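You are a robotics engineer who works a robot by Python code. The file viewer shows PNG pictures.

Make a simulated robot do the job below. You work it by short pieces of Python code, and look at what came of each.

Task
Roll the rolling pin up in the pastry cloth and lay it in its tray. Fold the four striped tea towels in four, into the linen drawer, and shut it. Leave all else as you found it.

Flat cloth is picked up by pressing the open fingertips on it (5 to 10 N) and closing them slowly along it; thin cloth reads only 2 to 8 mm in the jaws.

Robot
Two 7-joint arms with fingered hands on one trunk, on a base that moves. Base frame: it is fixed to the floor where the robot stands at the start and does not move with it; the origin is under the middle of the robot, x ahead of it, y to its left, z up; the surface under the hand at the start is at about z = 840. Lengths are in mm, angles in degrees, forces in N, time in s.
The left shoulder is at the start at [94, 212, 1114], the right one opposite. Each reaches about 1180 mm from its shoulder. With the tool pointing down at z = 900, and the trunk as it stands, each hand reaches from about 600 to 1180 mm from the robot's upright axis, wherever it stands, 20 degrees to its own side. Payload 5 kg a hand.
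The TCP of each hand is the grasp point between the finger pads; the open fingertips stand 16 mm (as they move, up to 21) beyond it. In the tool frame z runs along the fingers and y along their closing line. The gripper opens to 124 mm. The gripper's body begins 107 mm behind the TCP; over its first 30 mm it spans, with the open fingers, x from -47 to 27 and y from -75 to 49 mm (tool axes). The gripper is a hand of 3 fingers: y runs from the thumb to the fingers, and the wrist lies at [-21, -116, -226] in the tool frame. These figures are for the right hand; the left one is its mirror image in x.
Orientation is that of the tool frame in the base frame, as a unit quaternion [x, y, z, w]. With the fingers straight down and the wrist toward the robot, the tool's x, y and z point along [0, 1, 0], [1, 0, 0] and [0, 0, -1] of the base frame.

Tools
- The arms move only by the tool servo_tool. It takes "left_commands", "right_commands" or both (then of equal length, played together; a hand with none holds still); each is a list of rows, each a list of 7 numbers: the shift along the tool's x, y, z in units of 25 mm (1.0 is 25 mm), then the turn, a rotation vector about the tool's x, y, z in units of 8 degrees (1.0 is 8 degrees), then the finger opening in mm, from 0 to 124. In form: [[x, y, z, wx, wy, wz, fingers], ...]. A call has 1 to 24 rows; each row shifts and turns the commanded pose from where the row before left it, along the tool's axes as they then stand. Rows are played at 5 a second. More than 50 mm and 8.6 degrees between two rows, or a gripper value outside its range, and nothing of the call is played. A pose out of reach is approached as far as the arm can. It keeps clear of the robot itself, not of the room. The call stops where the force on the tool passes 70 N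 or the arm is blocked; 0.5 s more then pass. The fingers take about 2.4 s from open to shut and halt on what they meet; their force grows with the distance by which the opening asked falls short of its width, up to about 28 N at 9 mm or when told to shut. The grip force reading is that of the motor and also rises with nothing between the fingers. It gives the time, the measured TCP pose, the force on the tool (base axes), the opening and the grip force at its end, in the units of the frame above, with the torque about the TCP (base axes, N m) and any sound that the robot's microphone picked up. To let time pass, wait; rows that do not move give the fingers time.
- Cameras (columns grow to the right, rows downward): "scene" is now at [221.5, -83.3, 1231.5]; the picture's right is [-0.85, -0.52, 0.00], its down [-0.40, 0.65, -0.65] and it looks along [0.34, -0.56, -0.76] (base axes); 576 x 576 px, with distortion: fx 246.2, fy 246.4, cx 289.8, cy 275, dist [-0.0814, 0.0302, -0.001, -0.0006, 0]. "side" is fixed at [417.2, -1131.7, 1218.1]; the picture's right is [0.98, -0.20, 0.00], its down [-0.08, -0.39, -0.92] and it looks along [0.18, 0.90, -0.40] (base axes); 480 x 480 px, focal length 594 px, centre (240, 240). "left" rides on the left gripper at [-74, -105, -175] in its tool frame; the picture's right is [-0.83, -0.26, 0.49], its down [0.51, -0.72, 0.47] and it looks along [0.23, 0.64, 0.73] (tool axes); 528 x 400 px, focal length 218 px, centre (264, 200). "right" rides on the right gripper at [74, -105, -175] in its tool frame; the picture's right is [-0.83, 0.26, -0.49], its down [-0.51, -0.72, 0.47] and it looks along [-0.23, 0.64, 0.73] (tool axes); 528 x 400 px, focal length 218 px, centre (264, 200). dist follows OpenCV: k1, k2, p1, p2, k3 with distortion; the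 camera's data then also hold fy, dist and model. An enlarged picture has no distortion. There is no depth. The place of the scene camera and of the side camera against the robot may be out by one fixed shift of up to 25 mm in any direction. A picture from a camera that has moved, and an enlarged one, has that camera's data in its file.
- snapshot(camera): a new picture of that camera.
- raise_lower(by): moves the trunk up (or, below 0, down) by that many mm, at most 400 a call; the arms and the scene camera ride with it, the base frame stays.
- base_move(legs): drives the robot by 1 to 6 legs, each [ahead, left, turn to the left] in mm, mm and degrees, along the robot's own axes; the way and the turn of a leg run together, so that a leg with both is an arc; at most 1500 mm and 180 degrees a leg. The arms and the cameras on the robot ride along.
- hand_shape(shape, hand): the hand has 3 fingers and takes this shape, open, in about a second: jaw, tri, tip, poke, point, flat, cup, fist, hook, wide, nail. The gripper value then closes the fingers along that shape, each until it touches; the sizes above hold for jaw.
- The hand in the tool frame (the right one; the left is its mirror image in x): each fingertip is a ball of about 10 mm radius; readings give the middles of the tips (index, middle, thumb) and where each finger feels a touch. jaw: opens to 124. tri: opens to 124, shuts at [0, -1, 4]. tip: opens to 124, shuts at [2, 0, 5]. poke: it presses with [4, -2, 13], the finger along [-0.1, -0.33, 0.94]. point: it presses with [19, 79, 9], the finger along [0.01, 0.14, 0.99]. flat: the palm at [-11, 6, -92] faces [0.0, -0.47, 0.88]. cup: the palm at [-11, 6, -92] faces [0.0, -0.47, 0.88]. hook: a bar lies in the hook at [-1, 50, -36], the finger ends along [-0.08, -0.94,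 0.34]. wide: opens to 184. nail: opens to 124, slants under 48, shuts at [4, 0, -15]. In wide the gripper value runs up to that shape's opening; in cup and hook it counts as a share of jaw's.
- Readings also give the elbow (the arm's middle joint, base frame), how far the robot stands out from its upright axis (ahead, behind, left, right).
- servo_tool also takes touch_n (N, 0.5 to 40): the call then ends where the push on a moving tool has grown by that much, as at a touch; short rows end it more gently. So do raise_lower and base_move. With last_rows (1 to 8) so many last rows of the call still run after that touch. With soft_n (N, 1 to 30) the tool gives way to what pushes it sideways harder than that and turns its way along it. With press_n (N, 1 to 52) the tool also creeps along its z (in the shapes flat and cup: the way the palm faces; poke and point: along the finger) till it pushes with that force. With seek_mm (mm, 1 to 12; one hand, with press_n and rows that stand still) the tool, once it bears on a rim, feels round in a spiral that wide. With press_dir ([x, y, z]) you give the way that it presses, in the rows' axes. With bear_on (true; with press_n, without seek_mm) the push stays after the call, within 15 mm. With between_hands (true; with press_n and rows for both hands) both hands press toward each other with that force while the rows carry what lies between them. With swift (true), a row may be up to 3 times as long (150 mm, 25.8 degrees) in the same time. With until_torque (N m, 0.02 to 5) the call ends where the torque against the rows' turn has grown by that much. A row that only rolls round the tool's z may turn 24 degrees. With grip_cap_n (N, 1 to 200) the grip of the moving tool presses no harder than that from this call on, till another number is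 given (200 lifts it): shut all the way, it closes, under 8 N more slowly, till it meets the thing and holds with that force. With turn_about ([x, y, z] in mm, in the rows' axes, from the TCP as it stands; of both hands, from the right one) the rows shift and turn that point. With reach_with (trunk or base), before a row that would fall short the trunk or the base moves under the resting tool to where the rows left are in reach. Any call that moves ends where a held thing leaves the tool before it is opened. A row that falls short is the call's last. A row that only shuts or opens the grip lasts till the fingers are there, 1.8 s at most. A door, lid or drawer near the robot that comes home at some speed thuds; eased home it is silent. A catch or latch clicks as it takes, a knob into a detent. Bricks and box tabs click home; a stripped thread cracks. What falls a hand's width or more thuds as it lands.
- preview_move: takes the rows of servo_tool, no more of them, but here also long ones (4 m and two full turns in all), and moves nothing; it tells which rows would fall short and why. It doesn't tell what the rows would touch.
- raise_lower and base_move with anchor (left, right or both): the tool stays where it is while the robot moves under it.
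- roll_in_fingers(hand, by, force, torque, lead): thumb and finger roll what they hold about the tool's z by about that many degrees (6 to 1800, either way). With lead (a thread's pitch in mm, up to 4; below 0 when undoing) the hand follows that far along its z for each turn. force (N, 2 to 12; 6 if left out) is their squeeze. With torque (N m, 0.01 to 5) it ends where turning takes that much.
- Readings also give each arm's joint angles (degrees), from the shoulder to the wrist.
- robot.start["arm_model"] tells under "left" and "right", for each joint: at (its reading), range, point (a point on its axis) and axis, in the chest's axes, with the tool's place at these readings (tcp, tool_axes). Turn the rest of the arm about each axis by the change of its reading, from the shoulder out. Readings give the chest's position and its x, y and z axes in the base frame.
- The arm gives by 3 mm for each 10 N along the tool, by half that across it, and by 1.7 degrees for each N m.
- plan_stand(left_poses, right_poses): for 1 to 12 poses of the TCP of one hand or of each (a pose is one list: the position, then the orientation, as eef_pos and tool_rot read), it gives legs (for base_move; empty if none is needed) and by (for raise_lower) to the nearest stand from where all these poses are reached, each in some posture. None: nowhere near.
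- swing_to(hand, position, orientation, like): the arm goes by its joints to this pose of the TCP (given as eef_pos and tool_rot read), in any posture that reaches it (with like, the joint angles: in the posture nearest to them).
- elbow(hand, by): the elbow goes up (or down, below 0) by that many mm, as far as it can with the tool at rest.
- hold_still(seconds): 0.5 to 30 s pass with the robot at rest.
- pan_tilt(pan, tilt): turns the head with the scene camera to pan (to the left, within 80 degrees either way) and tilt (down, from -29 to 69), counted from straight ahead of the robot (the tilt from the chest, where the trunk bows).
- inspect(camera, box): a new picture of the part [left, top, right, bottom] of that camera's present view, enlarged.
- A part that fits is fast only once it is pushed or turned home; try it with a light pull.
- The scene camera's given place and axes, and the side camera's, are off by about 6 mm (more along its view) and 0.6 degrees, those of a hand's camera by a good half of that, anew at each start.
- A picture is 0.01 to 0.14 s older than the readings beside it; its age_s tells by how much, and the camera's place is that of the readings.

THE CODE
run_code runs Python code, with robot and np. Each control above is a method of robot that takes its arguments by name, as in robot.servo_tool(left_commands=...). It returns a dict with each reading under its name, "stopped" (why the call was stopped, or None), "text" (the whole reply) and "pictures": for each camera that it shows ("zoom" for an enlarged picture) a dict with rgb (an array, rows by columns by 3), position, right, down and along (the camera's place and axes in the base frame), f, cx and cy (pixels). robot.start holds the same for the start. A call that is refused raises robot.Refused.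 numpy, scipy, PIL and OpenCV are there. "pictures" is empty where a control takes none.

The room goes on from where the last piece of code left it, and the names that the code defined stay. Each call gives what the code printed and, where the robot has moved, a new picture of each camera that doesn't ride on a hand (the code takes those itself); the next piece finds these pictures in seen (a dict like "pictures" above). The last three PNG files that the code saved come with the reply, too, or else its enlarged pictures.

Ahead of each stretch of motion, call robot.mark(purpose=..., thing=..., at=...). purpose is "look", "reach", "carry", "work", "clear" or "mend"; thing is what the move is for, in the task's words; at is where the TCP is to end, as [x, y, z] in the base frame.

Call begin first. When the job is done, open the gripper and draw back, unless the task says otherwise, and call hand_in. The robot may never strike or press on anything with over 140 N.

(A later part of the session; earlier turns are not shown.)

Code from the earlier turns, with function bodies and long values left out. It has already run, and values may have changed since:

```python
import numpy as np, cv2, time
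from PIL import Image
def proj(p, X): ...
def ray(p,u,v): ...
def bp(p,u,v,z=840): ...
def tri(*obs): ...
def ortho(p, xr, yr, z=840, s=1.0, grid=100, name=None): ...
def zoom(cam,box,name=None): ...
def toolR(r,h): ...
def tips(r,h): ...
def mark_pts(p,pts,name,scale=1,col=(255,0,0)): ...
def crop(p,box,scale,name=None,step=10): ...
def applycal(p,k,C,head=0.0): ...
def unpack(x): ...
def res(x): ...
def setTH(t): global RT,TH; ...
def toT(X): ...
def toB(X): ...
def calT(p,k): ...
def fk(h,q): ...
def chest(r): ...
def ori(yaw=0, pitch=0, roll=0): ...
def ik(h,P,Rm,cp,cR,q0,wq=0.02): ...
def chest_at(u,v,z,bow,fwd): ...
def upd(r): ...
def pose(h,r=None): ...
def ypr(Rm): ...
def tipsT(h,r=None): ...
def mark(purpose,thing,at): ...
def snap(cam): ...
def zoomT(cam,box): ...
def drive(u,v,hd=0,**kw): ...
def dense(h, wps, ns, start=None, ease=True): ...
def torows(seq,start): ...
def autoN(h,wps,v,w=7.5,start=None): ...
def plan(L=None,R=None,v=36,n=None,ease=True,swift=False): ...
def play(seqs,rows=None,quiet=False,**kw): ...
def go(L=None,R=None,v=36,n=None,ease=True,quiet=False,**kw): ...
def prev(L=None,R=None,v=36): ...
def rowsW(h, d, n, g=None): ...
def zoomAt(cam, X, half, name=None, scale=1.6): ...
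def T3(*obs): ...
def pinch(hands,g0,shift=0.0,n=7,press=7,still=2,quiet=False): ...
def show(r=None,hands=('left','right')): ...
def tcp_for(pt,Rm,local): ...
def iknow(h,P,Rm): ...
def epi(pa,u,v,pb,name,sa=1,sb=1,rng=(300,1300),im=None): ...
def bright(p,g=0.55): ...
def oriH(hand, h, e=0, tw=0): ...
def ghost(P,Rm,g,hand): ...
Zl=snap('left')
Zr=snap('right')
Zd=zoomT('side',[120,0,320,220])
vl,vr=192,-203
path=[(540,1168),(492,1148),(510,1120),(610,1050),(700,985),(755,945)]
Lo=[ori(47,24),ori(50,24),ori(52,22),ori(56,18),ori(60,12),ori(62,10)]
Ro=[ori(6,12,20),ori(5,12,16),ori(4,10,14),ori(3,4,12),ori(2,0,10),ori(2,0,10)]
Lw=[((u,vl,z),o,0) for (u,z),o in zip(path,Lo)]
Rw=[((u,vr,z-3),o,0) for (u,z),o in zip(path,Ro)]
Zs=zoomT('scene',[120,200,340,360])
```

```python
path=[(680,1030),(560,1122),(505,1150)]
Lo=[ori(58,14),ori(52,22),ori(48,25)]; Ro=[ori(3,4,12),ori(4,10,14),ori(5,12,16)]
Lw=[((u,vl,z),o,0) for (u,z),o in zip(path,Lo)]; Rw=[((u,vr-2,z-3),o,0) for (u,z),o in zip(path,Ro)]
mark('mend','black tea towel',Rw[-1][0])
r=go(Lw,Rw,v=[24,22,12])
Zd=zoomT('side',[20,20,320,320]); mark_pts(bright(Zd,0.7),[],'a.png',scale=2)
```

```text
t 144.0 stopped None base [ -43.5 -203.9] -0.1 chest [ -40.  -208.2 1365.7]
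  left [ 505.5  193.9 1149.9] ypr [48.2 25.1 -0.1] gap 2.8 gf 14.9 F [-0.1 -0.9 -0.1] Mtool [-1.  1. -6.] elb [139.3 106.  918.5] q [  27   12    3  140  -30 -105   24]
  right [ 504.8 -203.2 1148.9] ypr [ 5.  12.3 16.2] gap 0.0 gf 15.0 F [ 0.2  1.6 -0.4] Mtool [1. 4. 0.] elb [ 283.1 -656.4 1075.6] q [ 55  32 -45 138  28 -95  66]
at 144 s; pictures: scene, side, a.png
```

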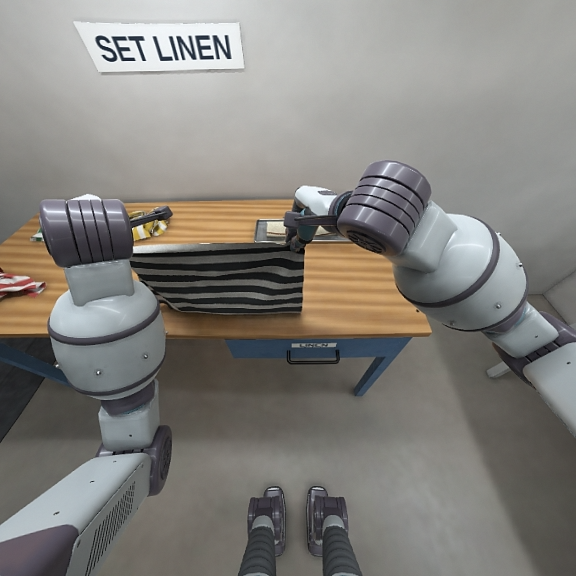

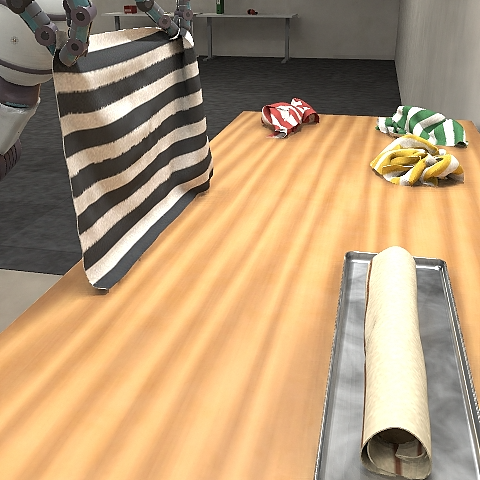

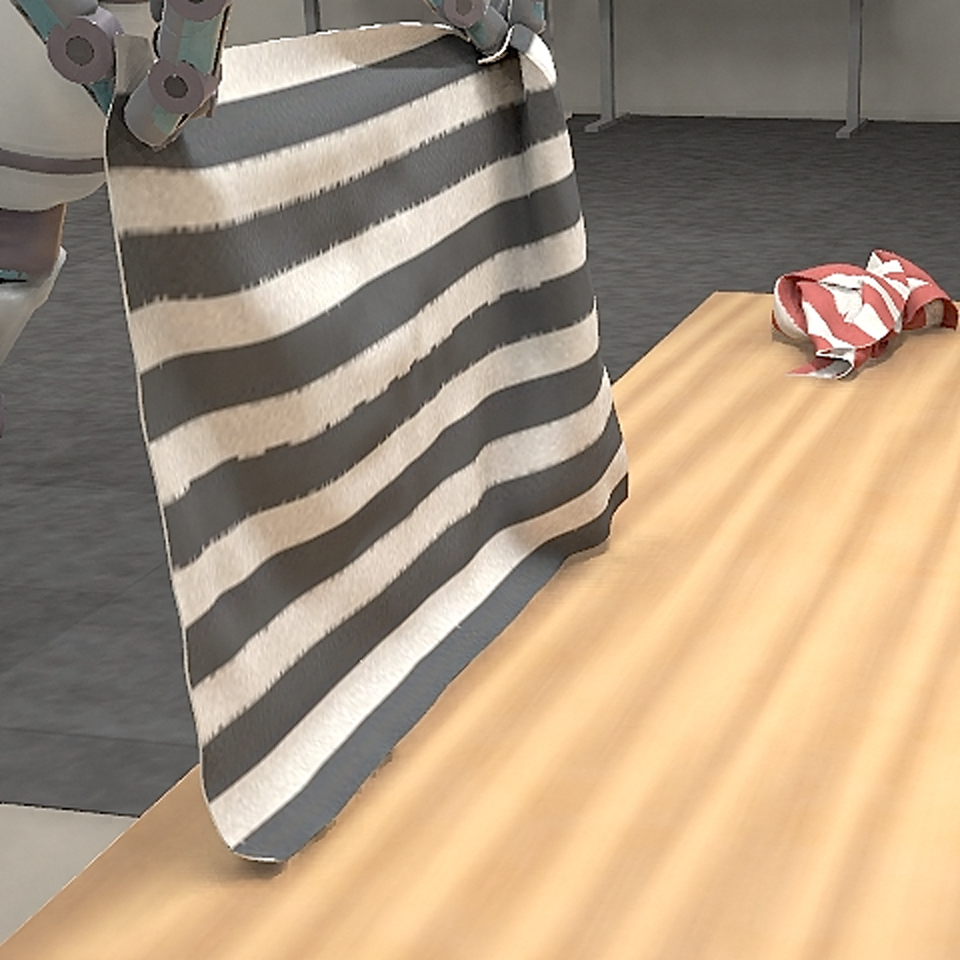

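```python
mark('mend','black tea towel',(505,vr,1182))
r=go([((503,vl,1184),ori(46,28),0)],[((503,vr-2,1181),ori(5,12,16),0)],n=[3],quiet=True)
Zd=zoomT('side',[20,20,320,320]); mark_pts(bright(Zd,0.7),[],'a.png',scale=1.5)
show()
```

```text
t 145.3 stopped None base [ -43.5 -203.9] -0.1 chest [ -42.4 -207.1 1364.4]
  left [ 503.1  192.3 1183.7] ypr [45.7 27.8  0.3] gap 2.8 gf 15.3 F [-0.2 -2.2  0.1] Mtool [ 0.  2. -5.] elb [157.1 120.1 932.3] q [  30   14    3  142  -29 -106   21]
  right [ 503.5 -203.9 1179.5] ypr [ 5.2 11.8 15.8] gap 0.0 gf 14.6 F [-0.2  2.  -1.2] Mtool [ 1.  7. -0.] elb [ 305.8 -650.  1092. ] q [ 58  31 -44 138  31 -98  66]
at 145 s; pictures: scene, side, a.png
```

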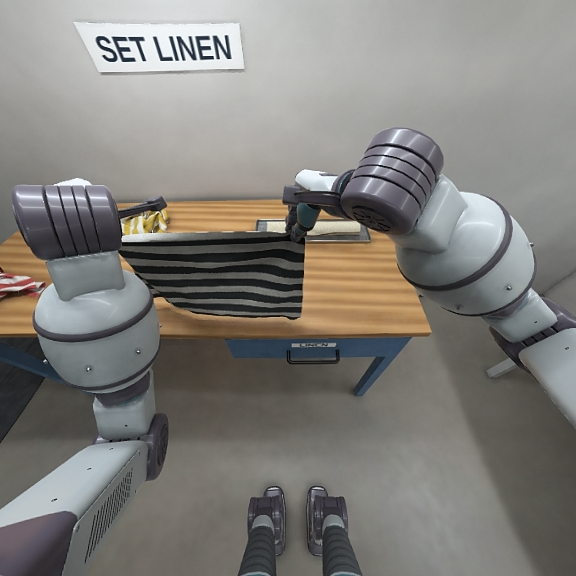

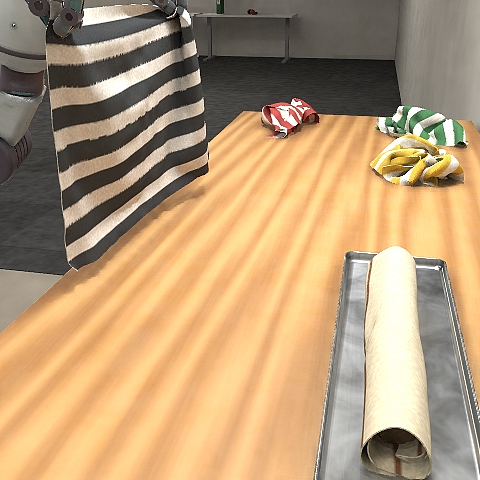

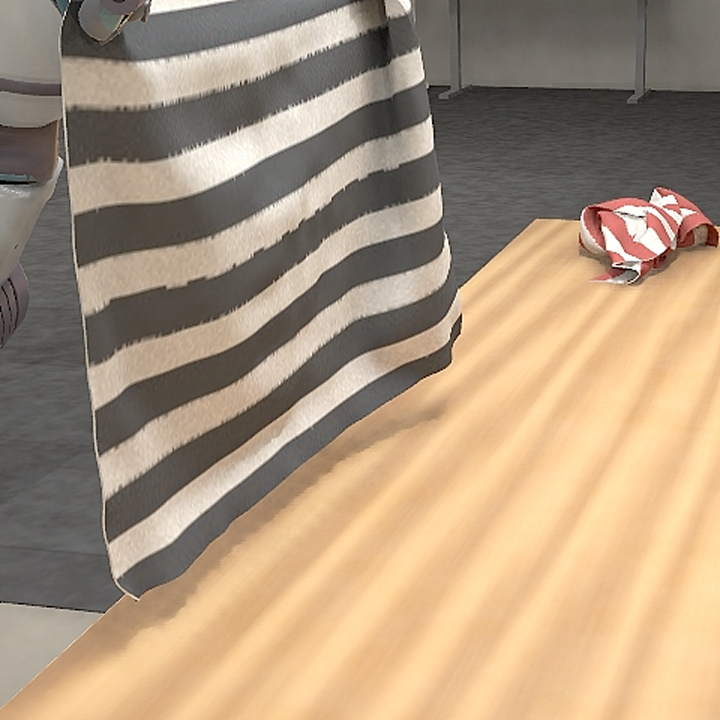

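```python
vl,vr=191,-202
path=[(545,1172),(605,1157),(675,1110),(745,1040),(800,975)]
Lo=[ori(47,27),ori(49,25),ori(52,21),ori(56,15),ori(60,10)]
Ro=[ori(5,12,16),ori(4,10,14),ori(3,6,12),ori(2,2,10),ori(2,0,10)]
Lw=[((u,vl,z),o,0) for (u,z),o in zip(path,Lo)]; Rw=[((u,vr,z-3),o,0) for (u,z),o in zip(path,Ro)]
mark('work','black tea towel',Rw[-1][0])
r=go(Lw,Rw,v=[16,22,24,24,18])
Zs=zoomT('scene',[120,200,340,360]); Zd=zoomT('side',[60,120,320,320])
mark_pts(bright(Zd,0.7),[],'a.png',scale=2)
ortho(bright(Zs,0.7),(420,860),(-300,320),z=842,s=1.6,grid=50,name='b.png');
ortho(bright(snap('right'),0.7),(420,860),(-300,320),z=842,s=1.6,grid=50,name='c.png');
```

```text
t 150.8 stopped None base [ -43.5 -203.9] -0.1 chest [ -41.9 -207.  1364.1]
  left [800.5 189.1 977.4] ypr [59.9 10.2 -0.2] gap 2.8 gf 15.1 F [0.8 0.1 0. ] Mtool [-1.  0.  2.] elb [ 291.5   97.5 1011.8] q [ 49  12  -7  80 -27 -91  54]
  right [ 801.9 -201.8  972.1] ypr [ 2.1  0.  10.2] gap 0.0 gf 15.4 F [-0.   0.5  0.3] Mtool [-1. -1. -2.] elb [ 357.5 -545.7 1091.5] q [ 64  18 -50  81  31 -72  46]
at 152 s; pictures: scene, side, a.png, b.png, c.png
```

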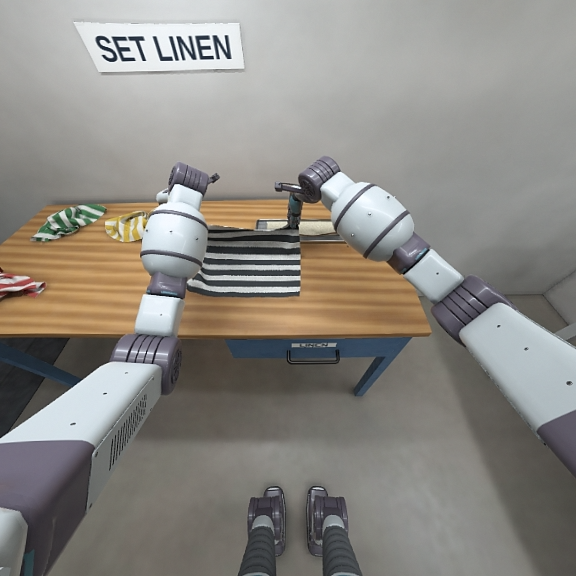

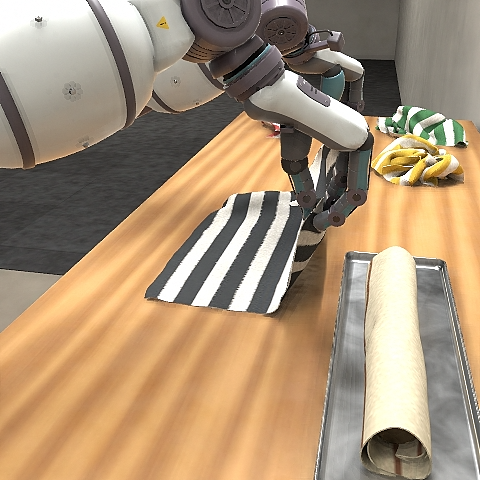

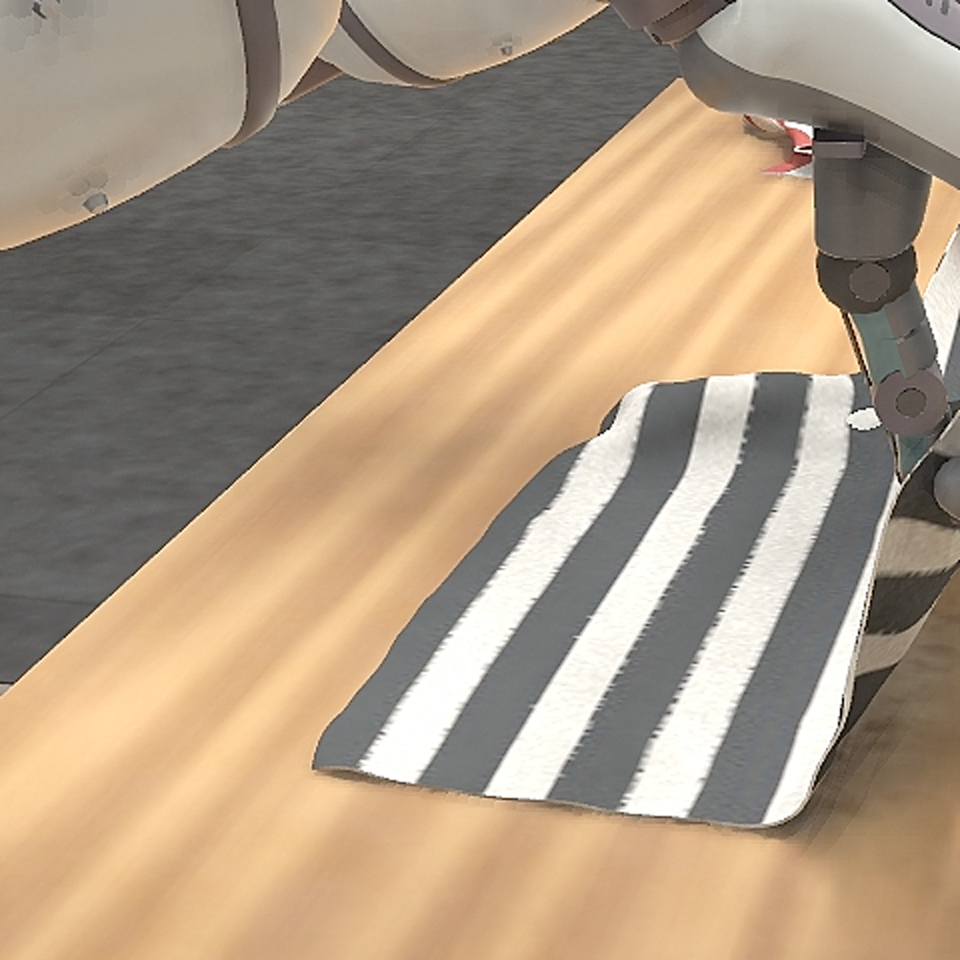

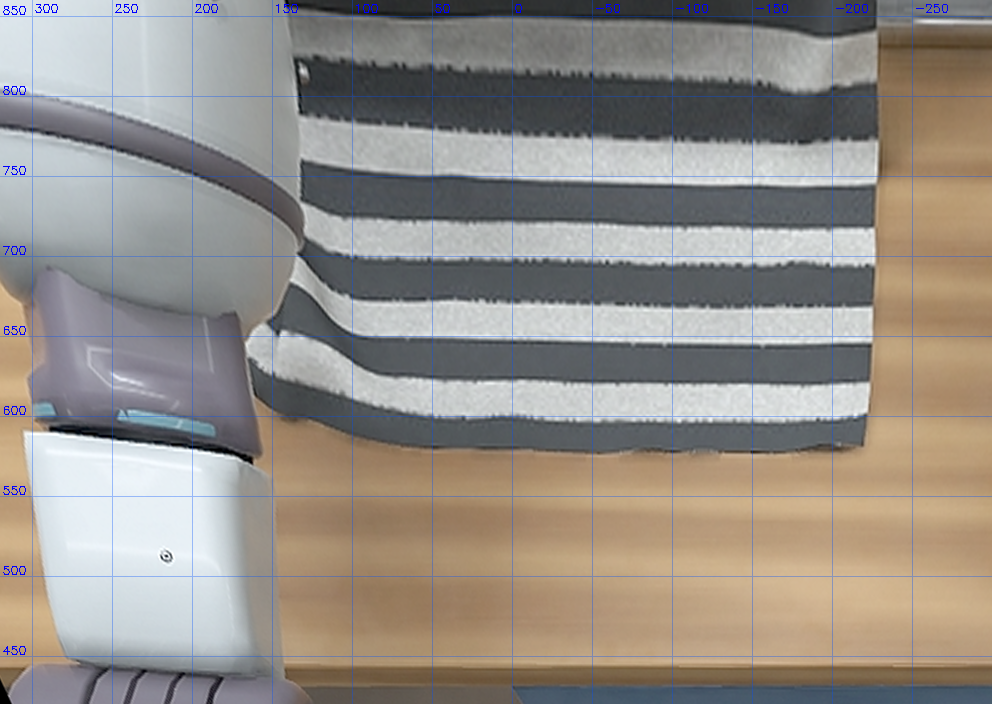

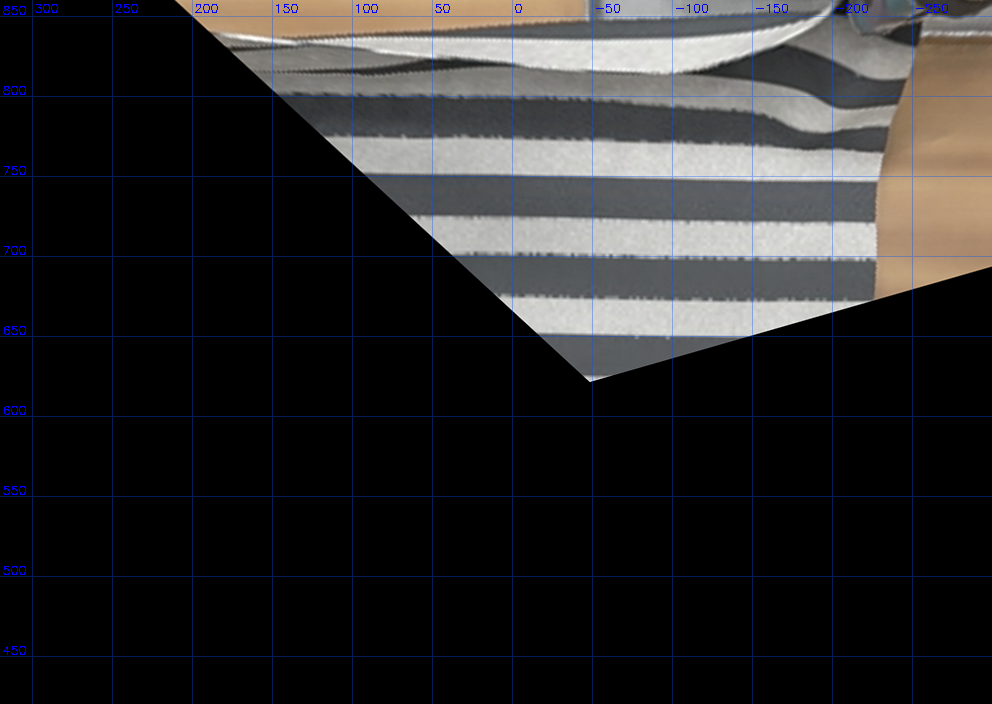

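```python
mark('look','black tea towel',pose('left')[0])
r=upd(robot.elbow(hand='left',by=110)); show(hands=['left'])
Zs=zoomT('scene',[140,200,260,320]); Zd=zoomT('side',[200,160,310,240])
mark_pts(bright(Zd,0.7),[],'a.png',scale=2); mark_pts(bright(Zs,0.7),[],'b.png',scale=1.6)
```

```text
t 154.1 stopped None base [ -43.5 -203.9] -0.1 chest [ -41.9 -209.  1364.7]
  left [800.7 190.1 975. ] ypr [60.  10.3 -0.2] gap 2.8 gf 14.7 F [0.6 0.1 0.8] Mtool [-4.  0.  2.] elb [ 309.1  264.2 1123.2] q [ 62  36 -48  80   9 -96  83]
at 154 s; pictures: scene, side, a.png, b.png
```

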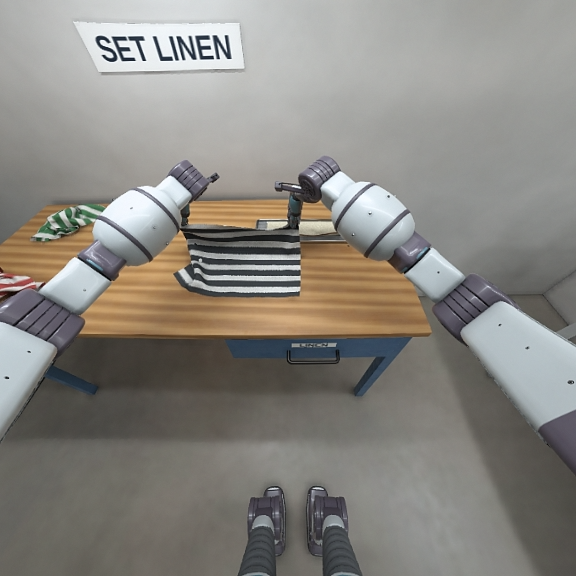

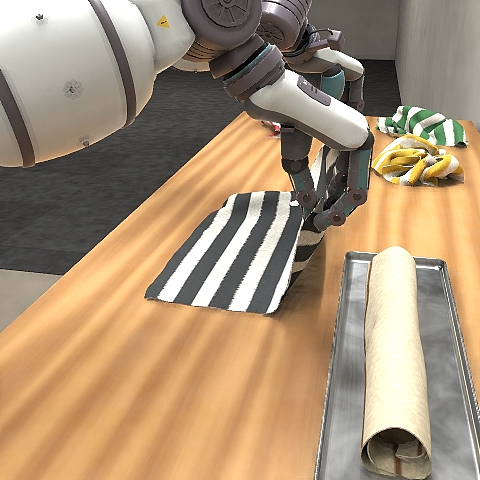

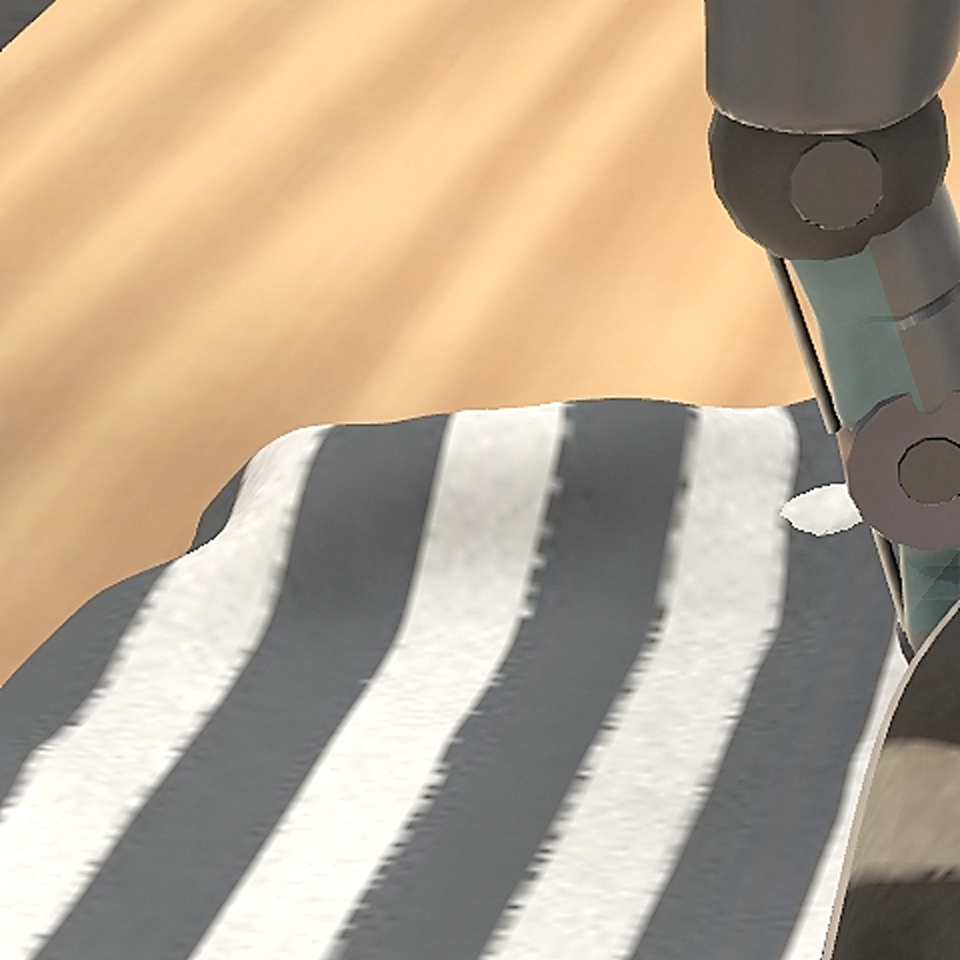

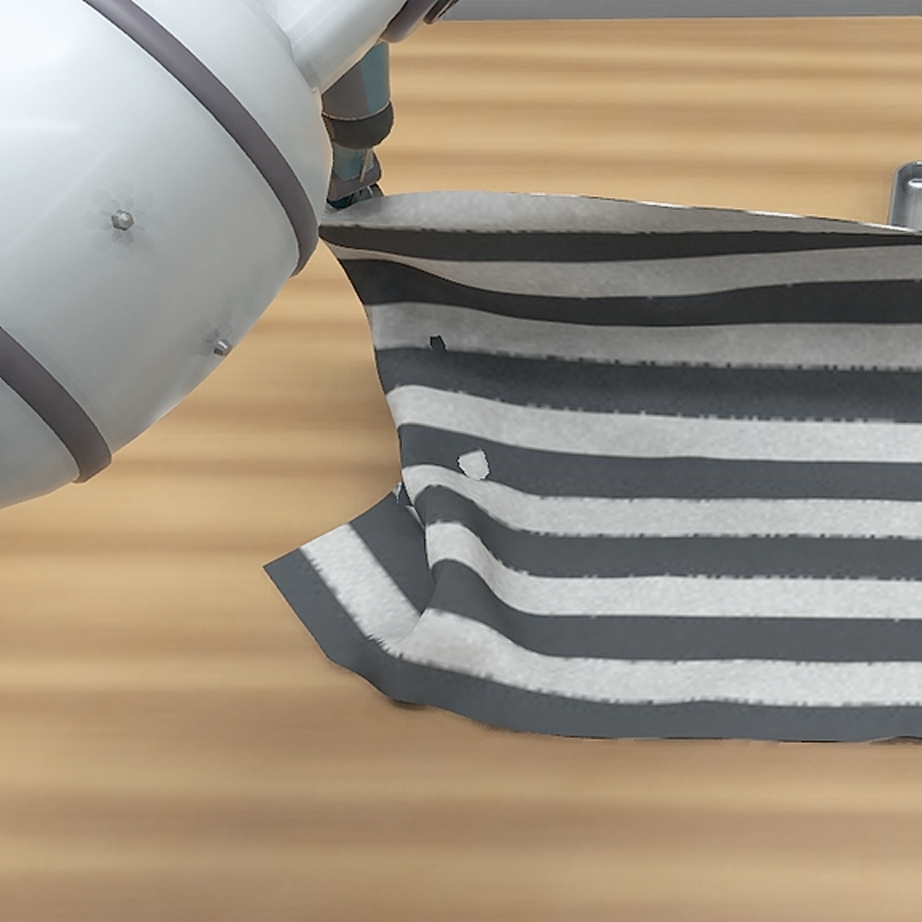

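```python
Lw=[((765,193,985),ori(85,2),0),((705,196,968),ori(108,-6),0),((650,198,925),ori(120,-10),0),((606,200,876),ori(122,-10),0)]
Rw=[((765,-202,980),ori(2,5,9),0),((705,-202,962),ori(2,12,8),0),((648,-201,920),ori(2,17,6),0),((600,-200,872),ori(2,18,5),0)]
for w in Lw: iknow('left',*w[:2])
prev(Lw,Rw)
```

```text
left [765 193 985] q [  63.   31.  -41.   75.   11. -113.   96.] err 0.0 elbow [ 327.  228. 1121.] wrist [ 733.   72. 1206.]
left [705 196 968] q [  74.   42.  -64.   78.   47. -115.  134.] err 0.0 elbow [ 317.  301. 1200.] wrist [ 713.  102. 1204.]
left [650 198 925] q [  66.   46.  -59.   85.   52. -115.  148.] err 0.0 elbow [ 276.  327. 1170.] wrist [ 669.  123. 1167.]
left [606 200 876] q [  56.   47.  -52.   89.   48. -115.  151.] err 0.0 elbow [ 236.  333. 1128.] wrist [ 628.  125. 1118.]
every row is in reach
at 158 s; pictures: scene, side
```

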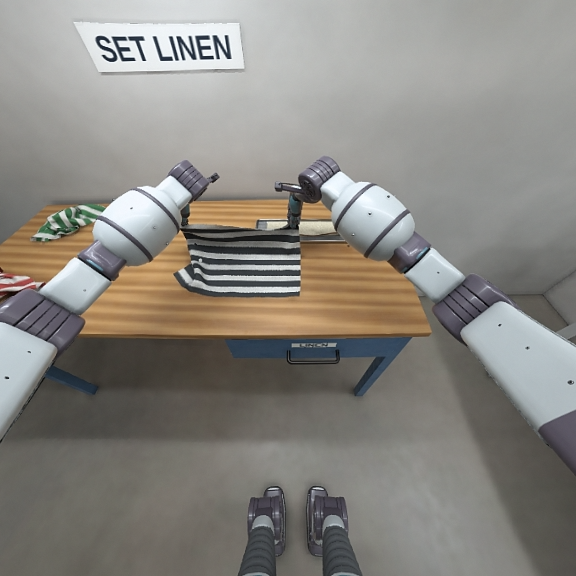

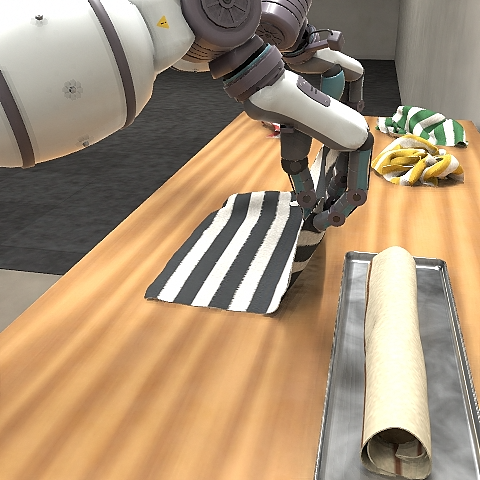

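```python
Lw=[((765,192,985),ori(80,-2),0),((705,194,968),ori(100,-12),0),((650,196,925),ori(112,-16),0),((607,198,880),ori(116,-16),0)]
mark('work','black tea towel',Rw[-1][0])
r=go(Lw,Rw,v=16)
Zs=zoomT('scene',[130,200,330,340]); Zd=zoomT('side',[90,120,330,330])
mark_pts(bright(Zd,0.7),[],'a.png',scale=2); mark_pts(bright(Zs,0.7),[],'b.png',scale=1.6)
Zl=snap('left'); Zr=snap('right')
Image.fromarray(np.vstack([crop(bright(Zl,0.7),(0,0,528,400),1.6),crop(bright(Zr,0.7),(0,0,528,400),1.6)])).save('c.png')
```

```text
t 162.0 stopped None base [ -43.5 -203.9] -0.1 chest [ -42.3 -208.9 1364.6]
  left [606.3 195.7 880.9] ypr [116.1 -16.2   0.1] gap 2.8 gf 15.2 F [-0.8  0.2  0.7] Mtool [ 0. -1.  3.] elb [ 220.   355.2 1142.5] q [  56   51  -53   93   52 -108  147]
  right [ 597.2 -199.   875.9] ypr [ 1.6 17.8  5.1] gap 0.0 gf 14.8 F [-0.3  1.   0.2] Mtool [-1.  1. -1.] elb [ 205.1 -628.8  989.5] q [ 40  29 -58 113  -6 -71  66]
at 162 s; pictures: scene, side, a.png, b.png, c.png
```

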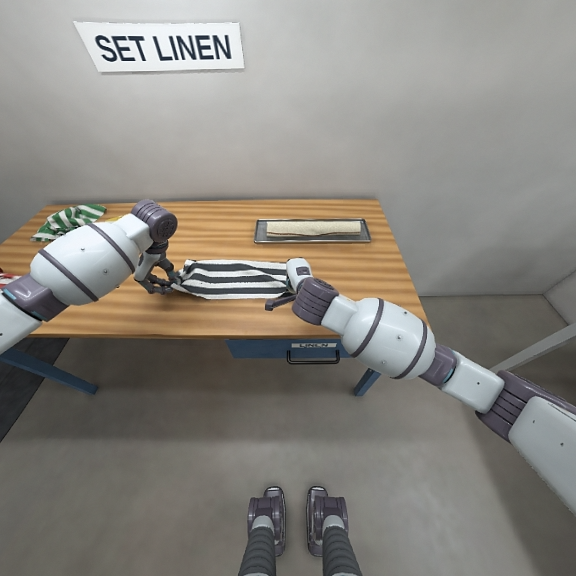

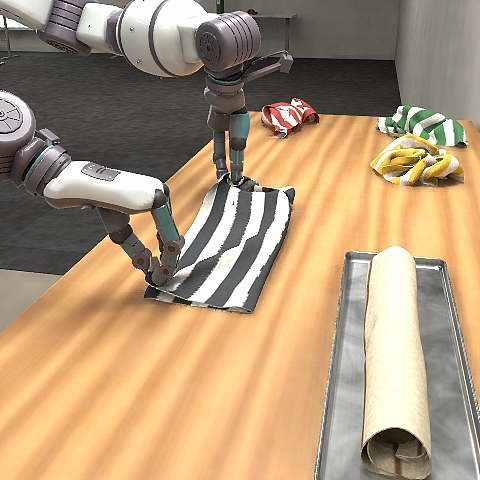

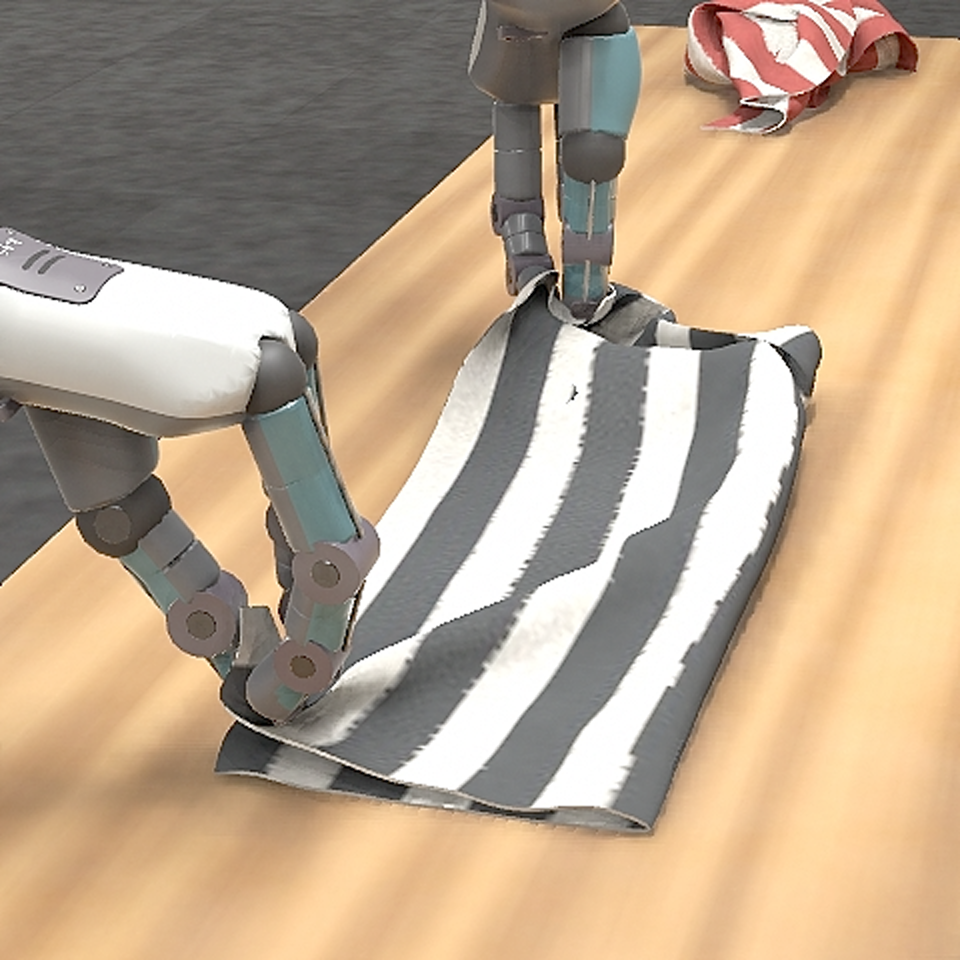

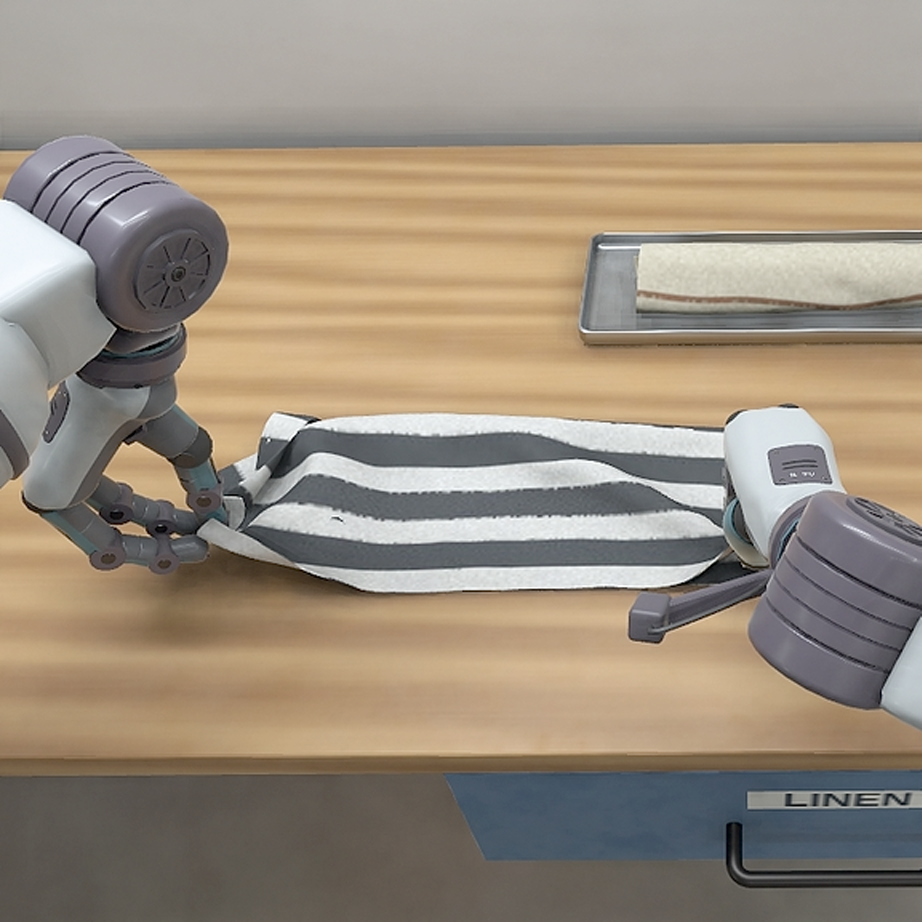

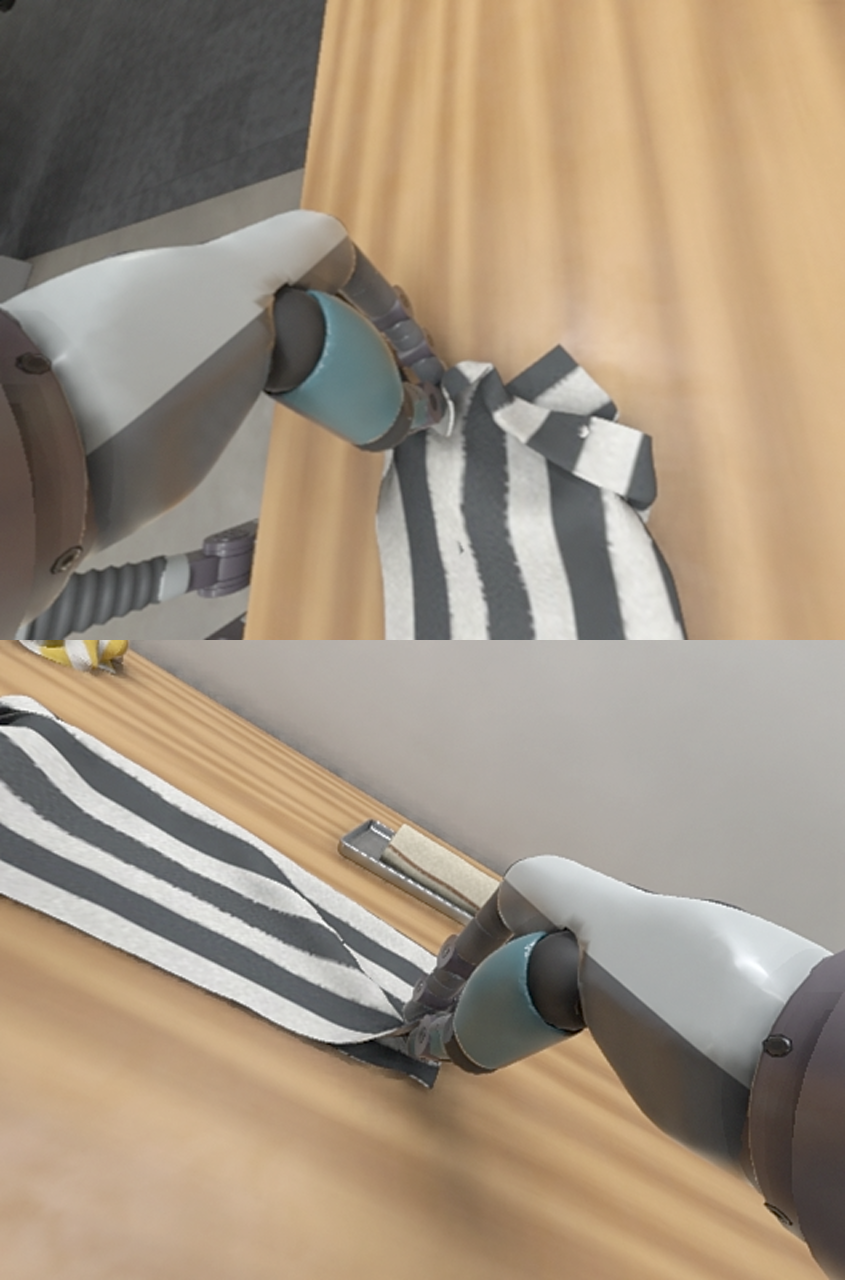

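```python
Zl=zoomAt('left',(670,190,850),110); mark_pts(bright(Zl,0.7),[],'a.png',scale=2)
ortho(bright(Zl,0.7),(520,800),(60,300),z=848,s=3.5,grid=50,name='b.png');
ortho(bright(Zs,0.7),(500,820),(-280,300),z=845,s=1.8,grid=50,name='c.png');
```

```text
at 162 s; pictures: a.png, b.png, c.png
```

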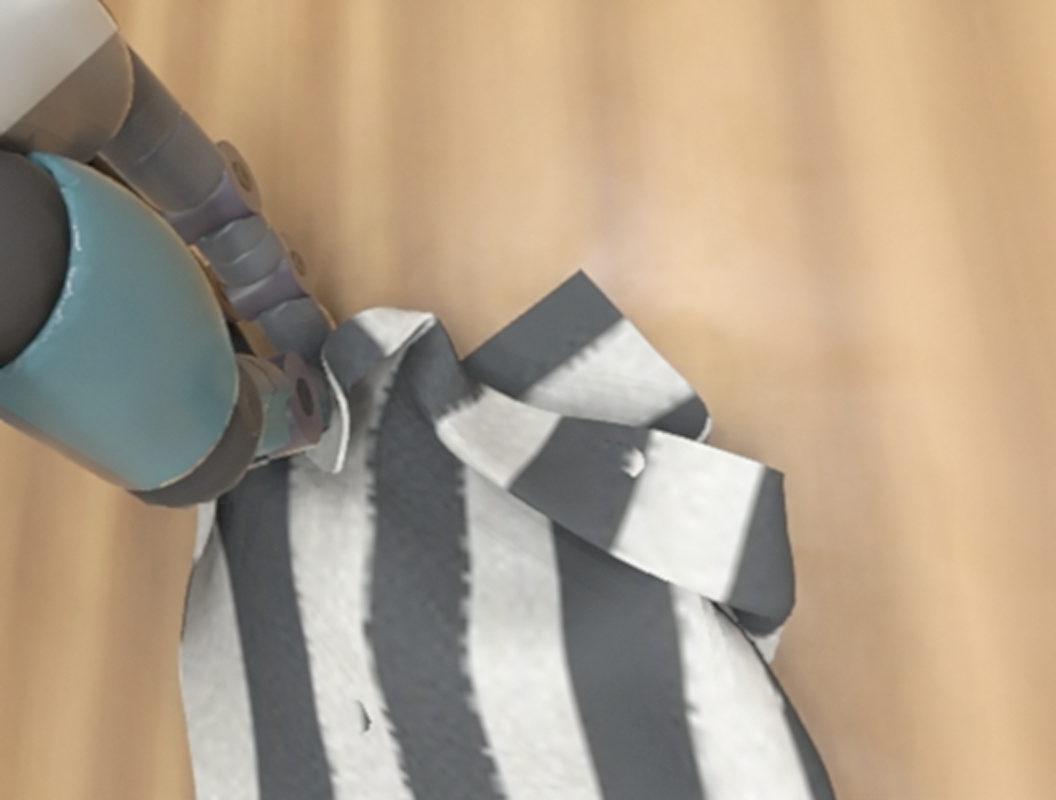

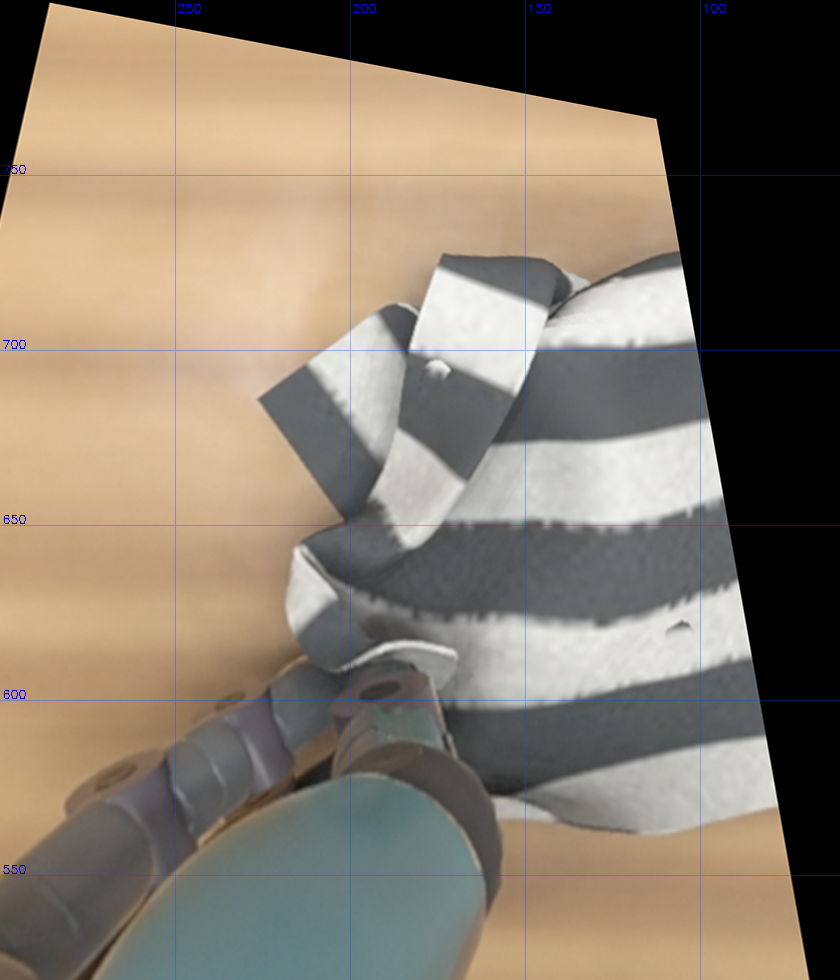

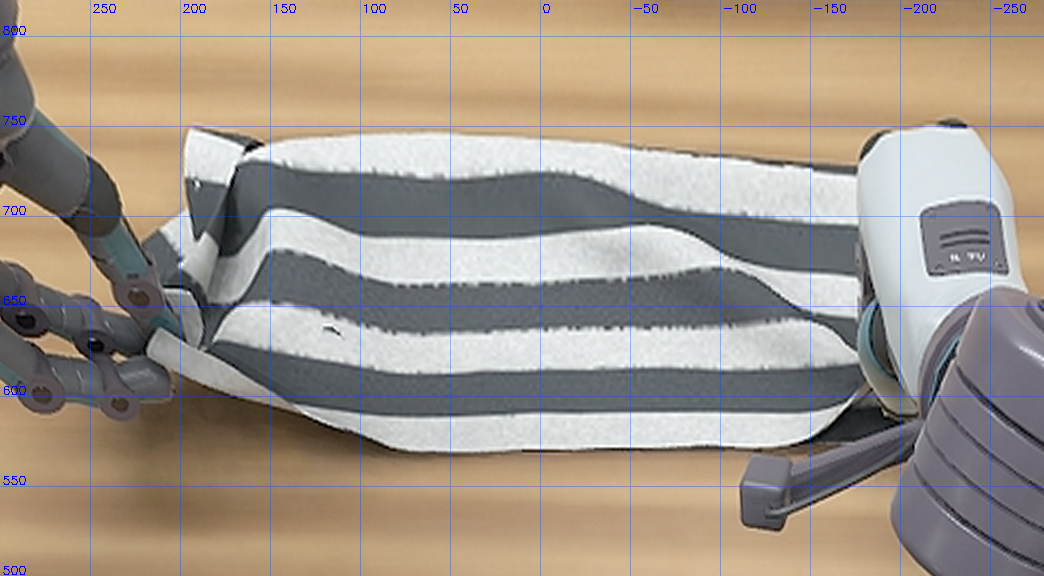

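```python
mark('clear','black tea towel',(590,-215,960))
Lw=[((610,197,872),ori(116,-14),0),((607,203,872),ori(116,-12),30),((606,210,930),ori(100,-8),40),((620,260,1000),ori(45,3),44)]
Rw=[((600,-200,866),ori(2,16,4),0),((598,-200,867),ori(2,14,4),30),((592,-208,925),ori(2,10,2),40),((570,-240,990),ori(5,8,0),44)]
r=go(Lw,Rw,n=[2,3,4,8])
Zs=zoomT('scene',[130,200,330,340]); ortho(bright(Zs,0.7),(500,820),(-280,300),z=845,s=1.8,grid=50,name='c.png');
Zl=zoomAt('left',(660,200,850),120); mark_pts(bright(Zl,0.7),[],'a.png',scale=2)
Zs2=zoomAt('scene',(660,190,850),110); mark_pts(bright(Zs2,0.7),[],'b.png',scale=1.6)
```

```text
t 166.8 stopped None base [ -43.5 -203.9] -0.1 chest [ -42.  -209.  1364.7]
  left [ 619.7  261.2 1000. ] ypr [45.2  2.9  0. ] gap 44.8 gf 0.1 F [1.  0.1 0.7] Mtool [0. 5. 1.] elb [ 150.1  435.7 1256. ] q [ 66  69 -64 110  36 -84  88]
  right [ 571.4 -241.4  987.8] ypr [ 5.   8.2 -0.2] gap 44.3 gf 0.0 F [ 0.1  0.2 -0.8] Mtool [2. 4. 4.] elb [ 253.7 -652.6 1045.6] q [ 50  32 -54 124  14 -90  56]
at 167 s; pictures: scene, side, c.png, a.png, b.png
```

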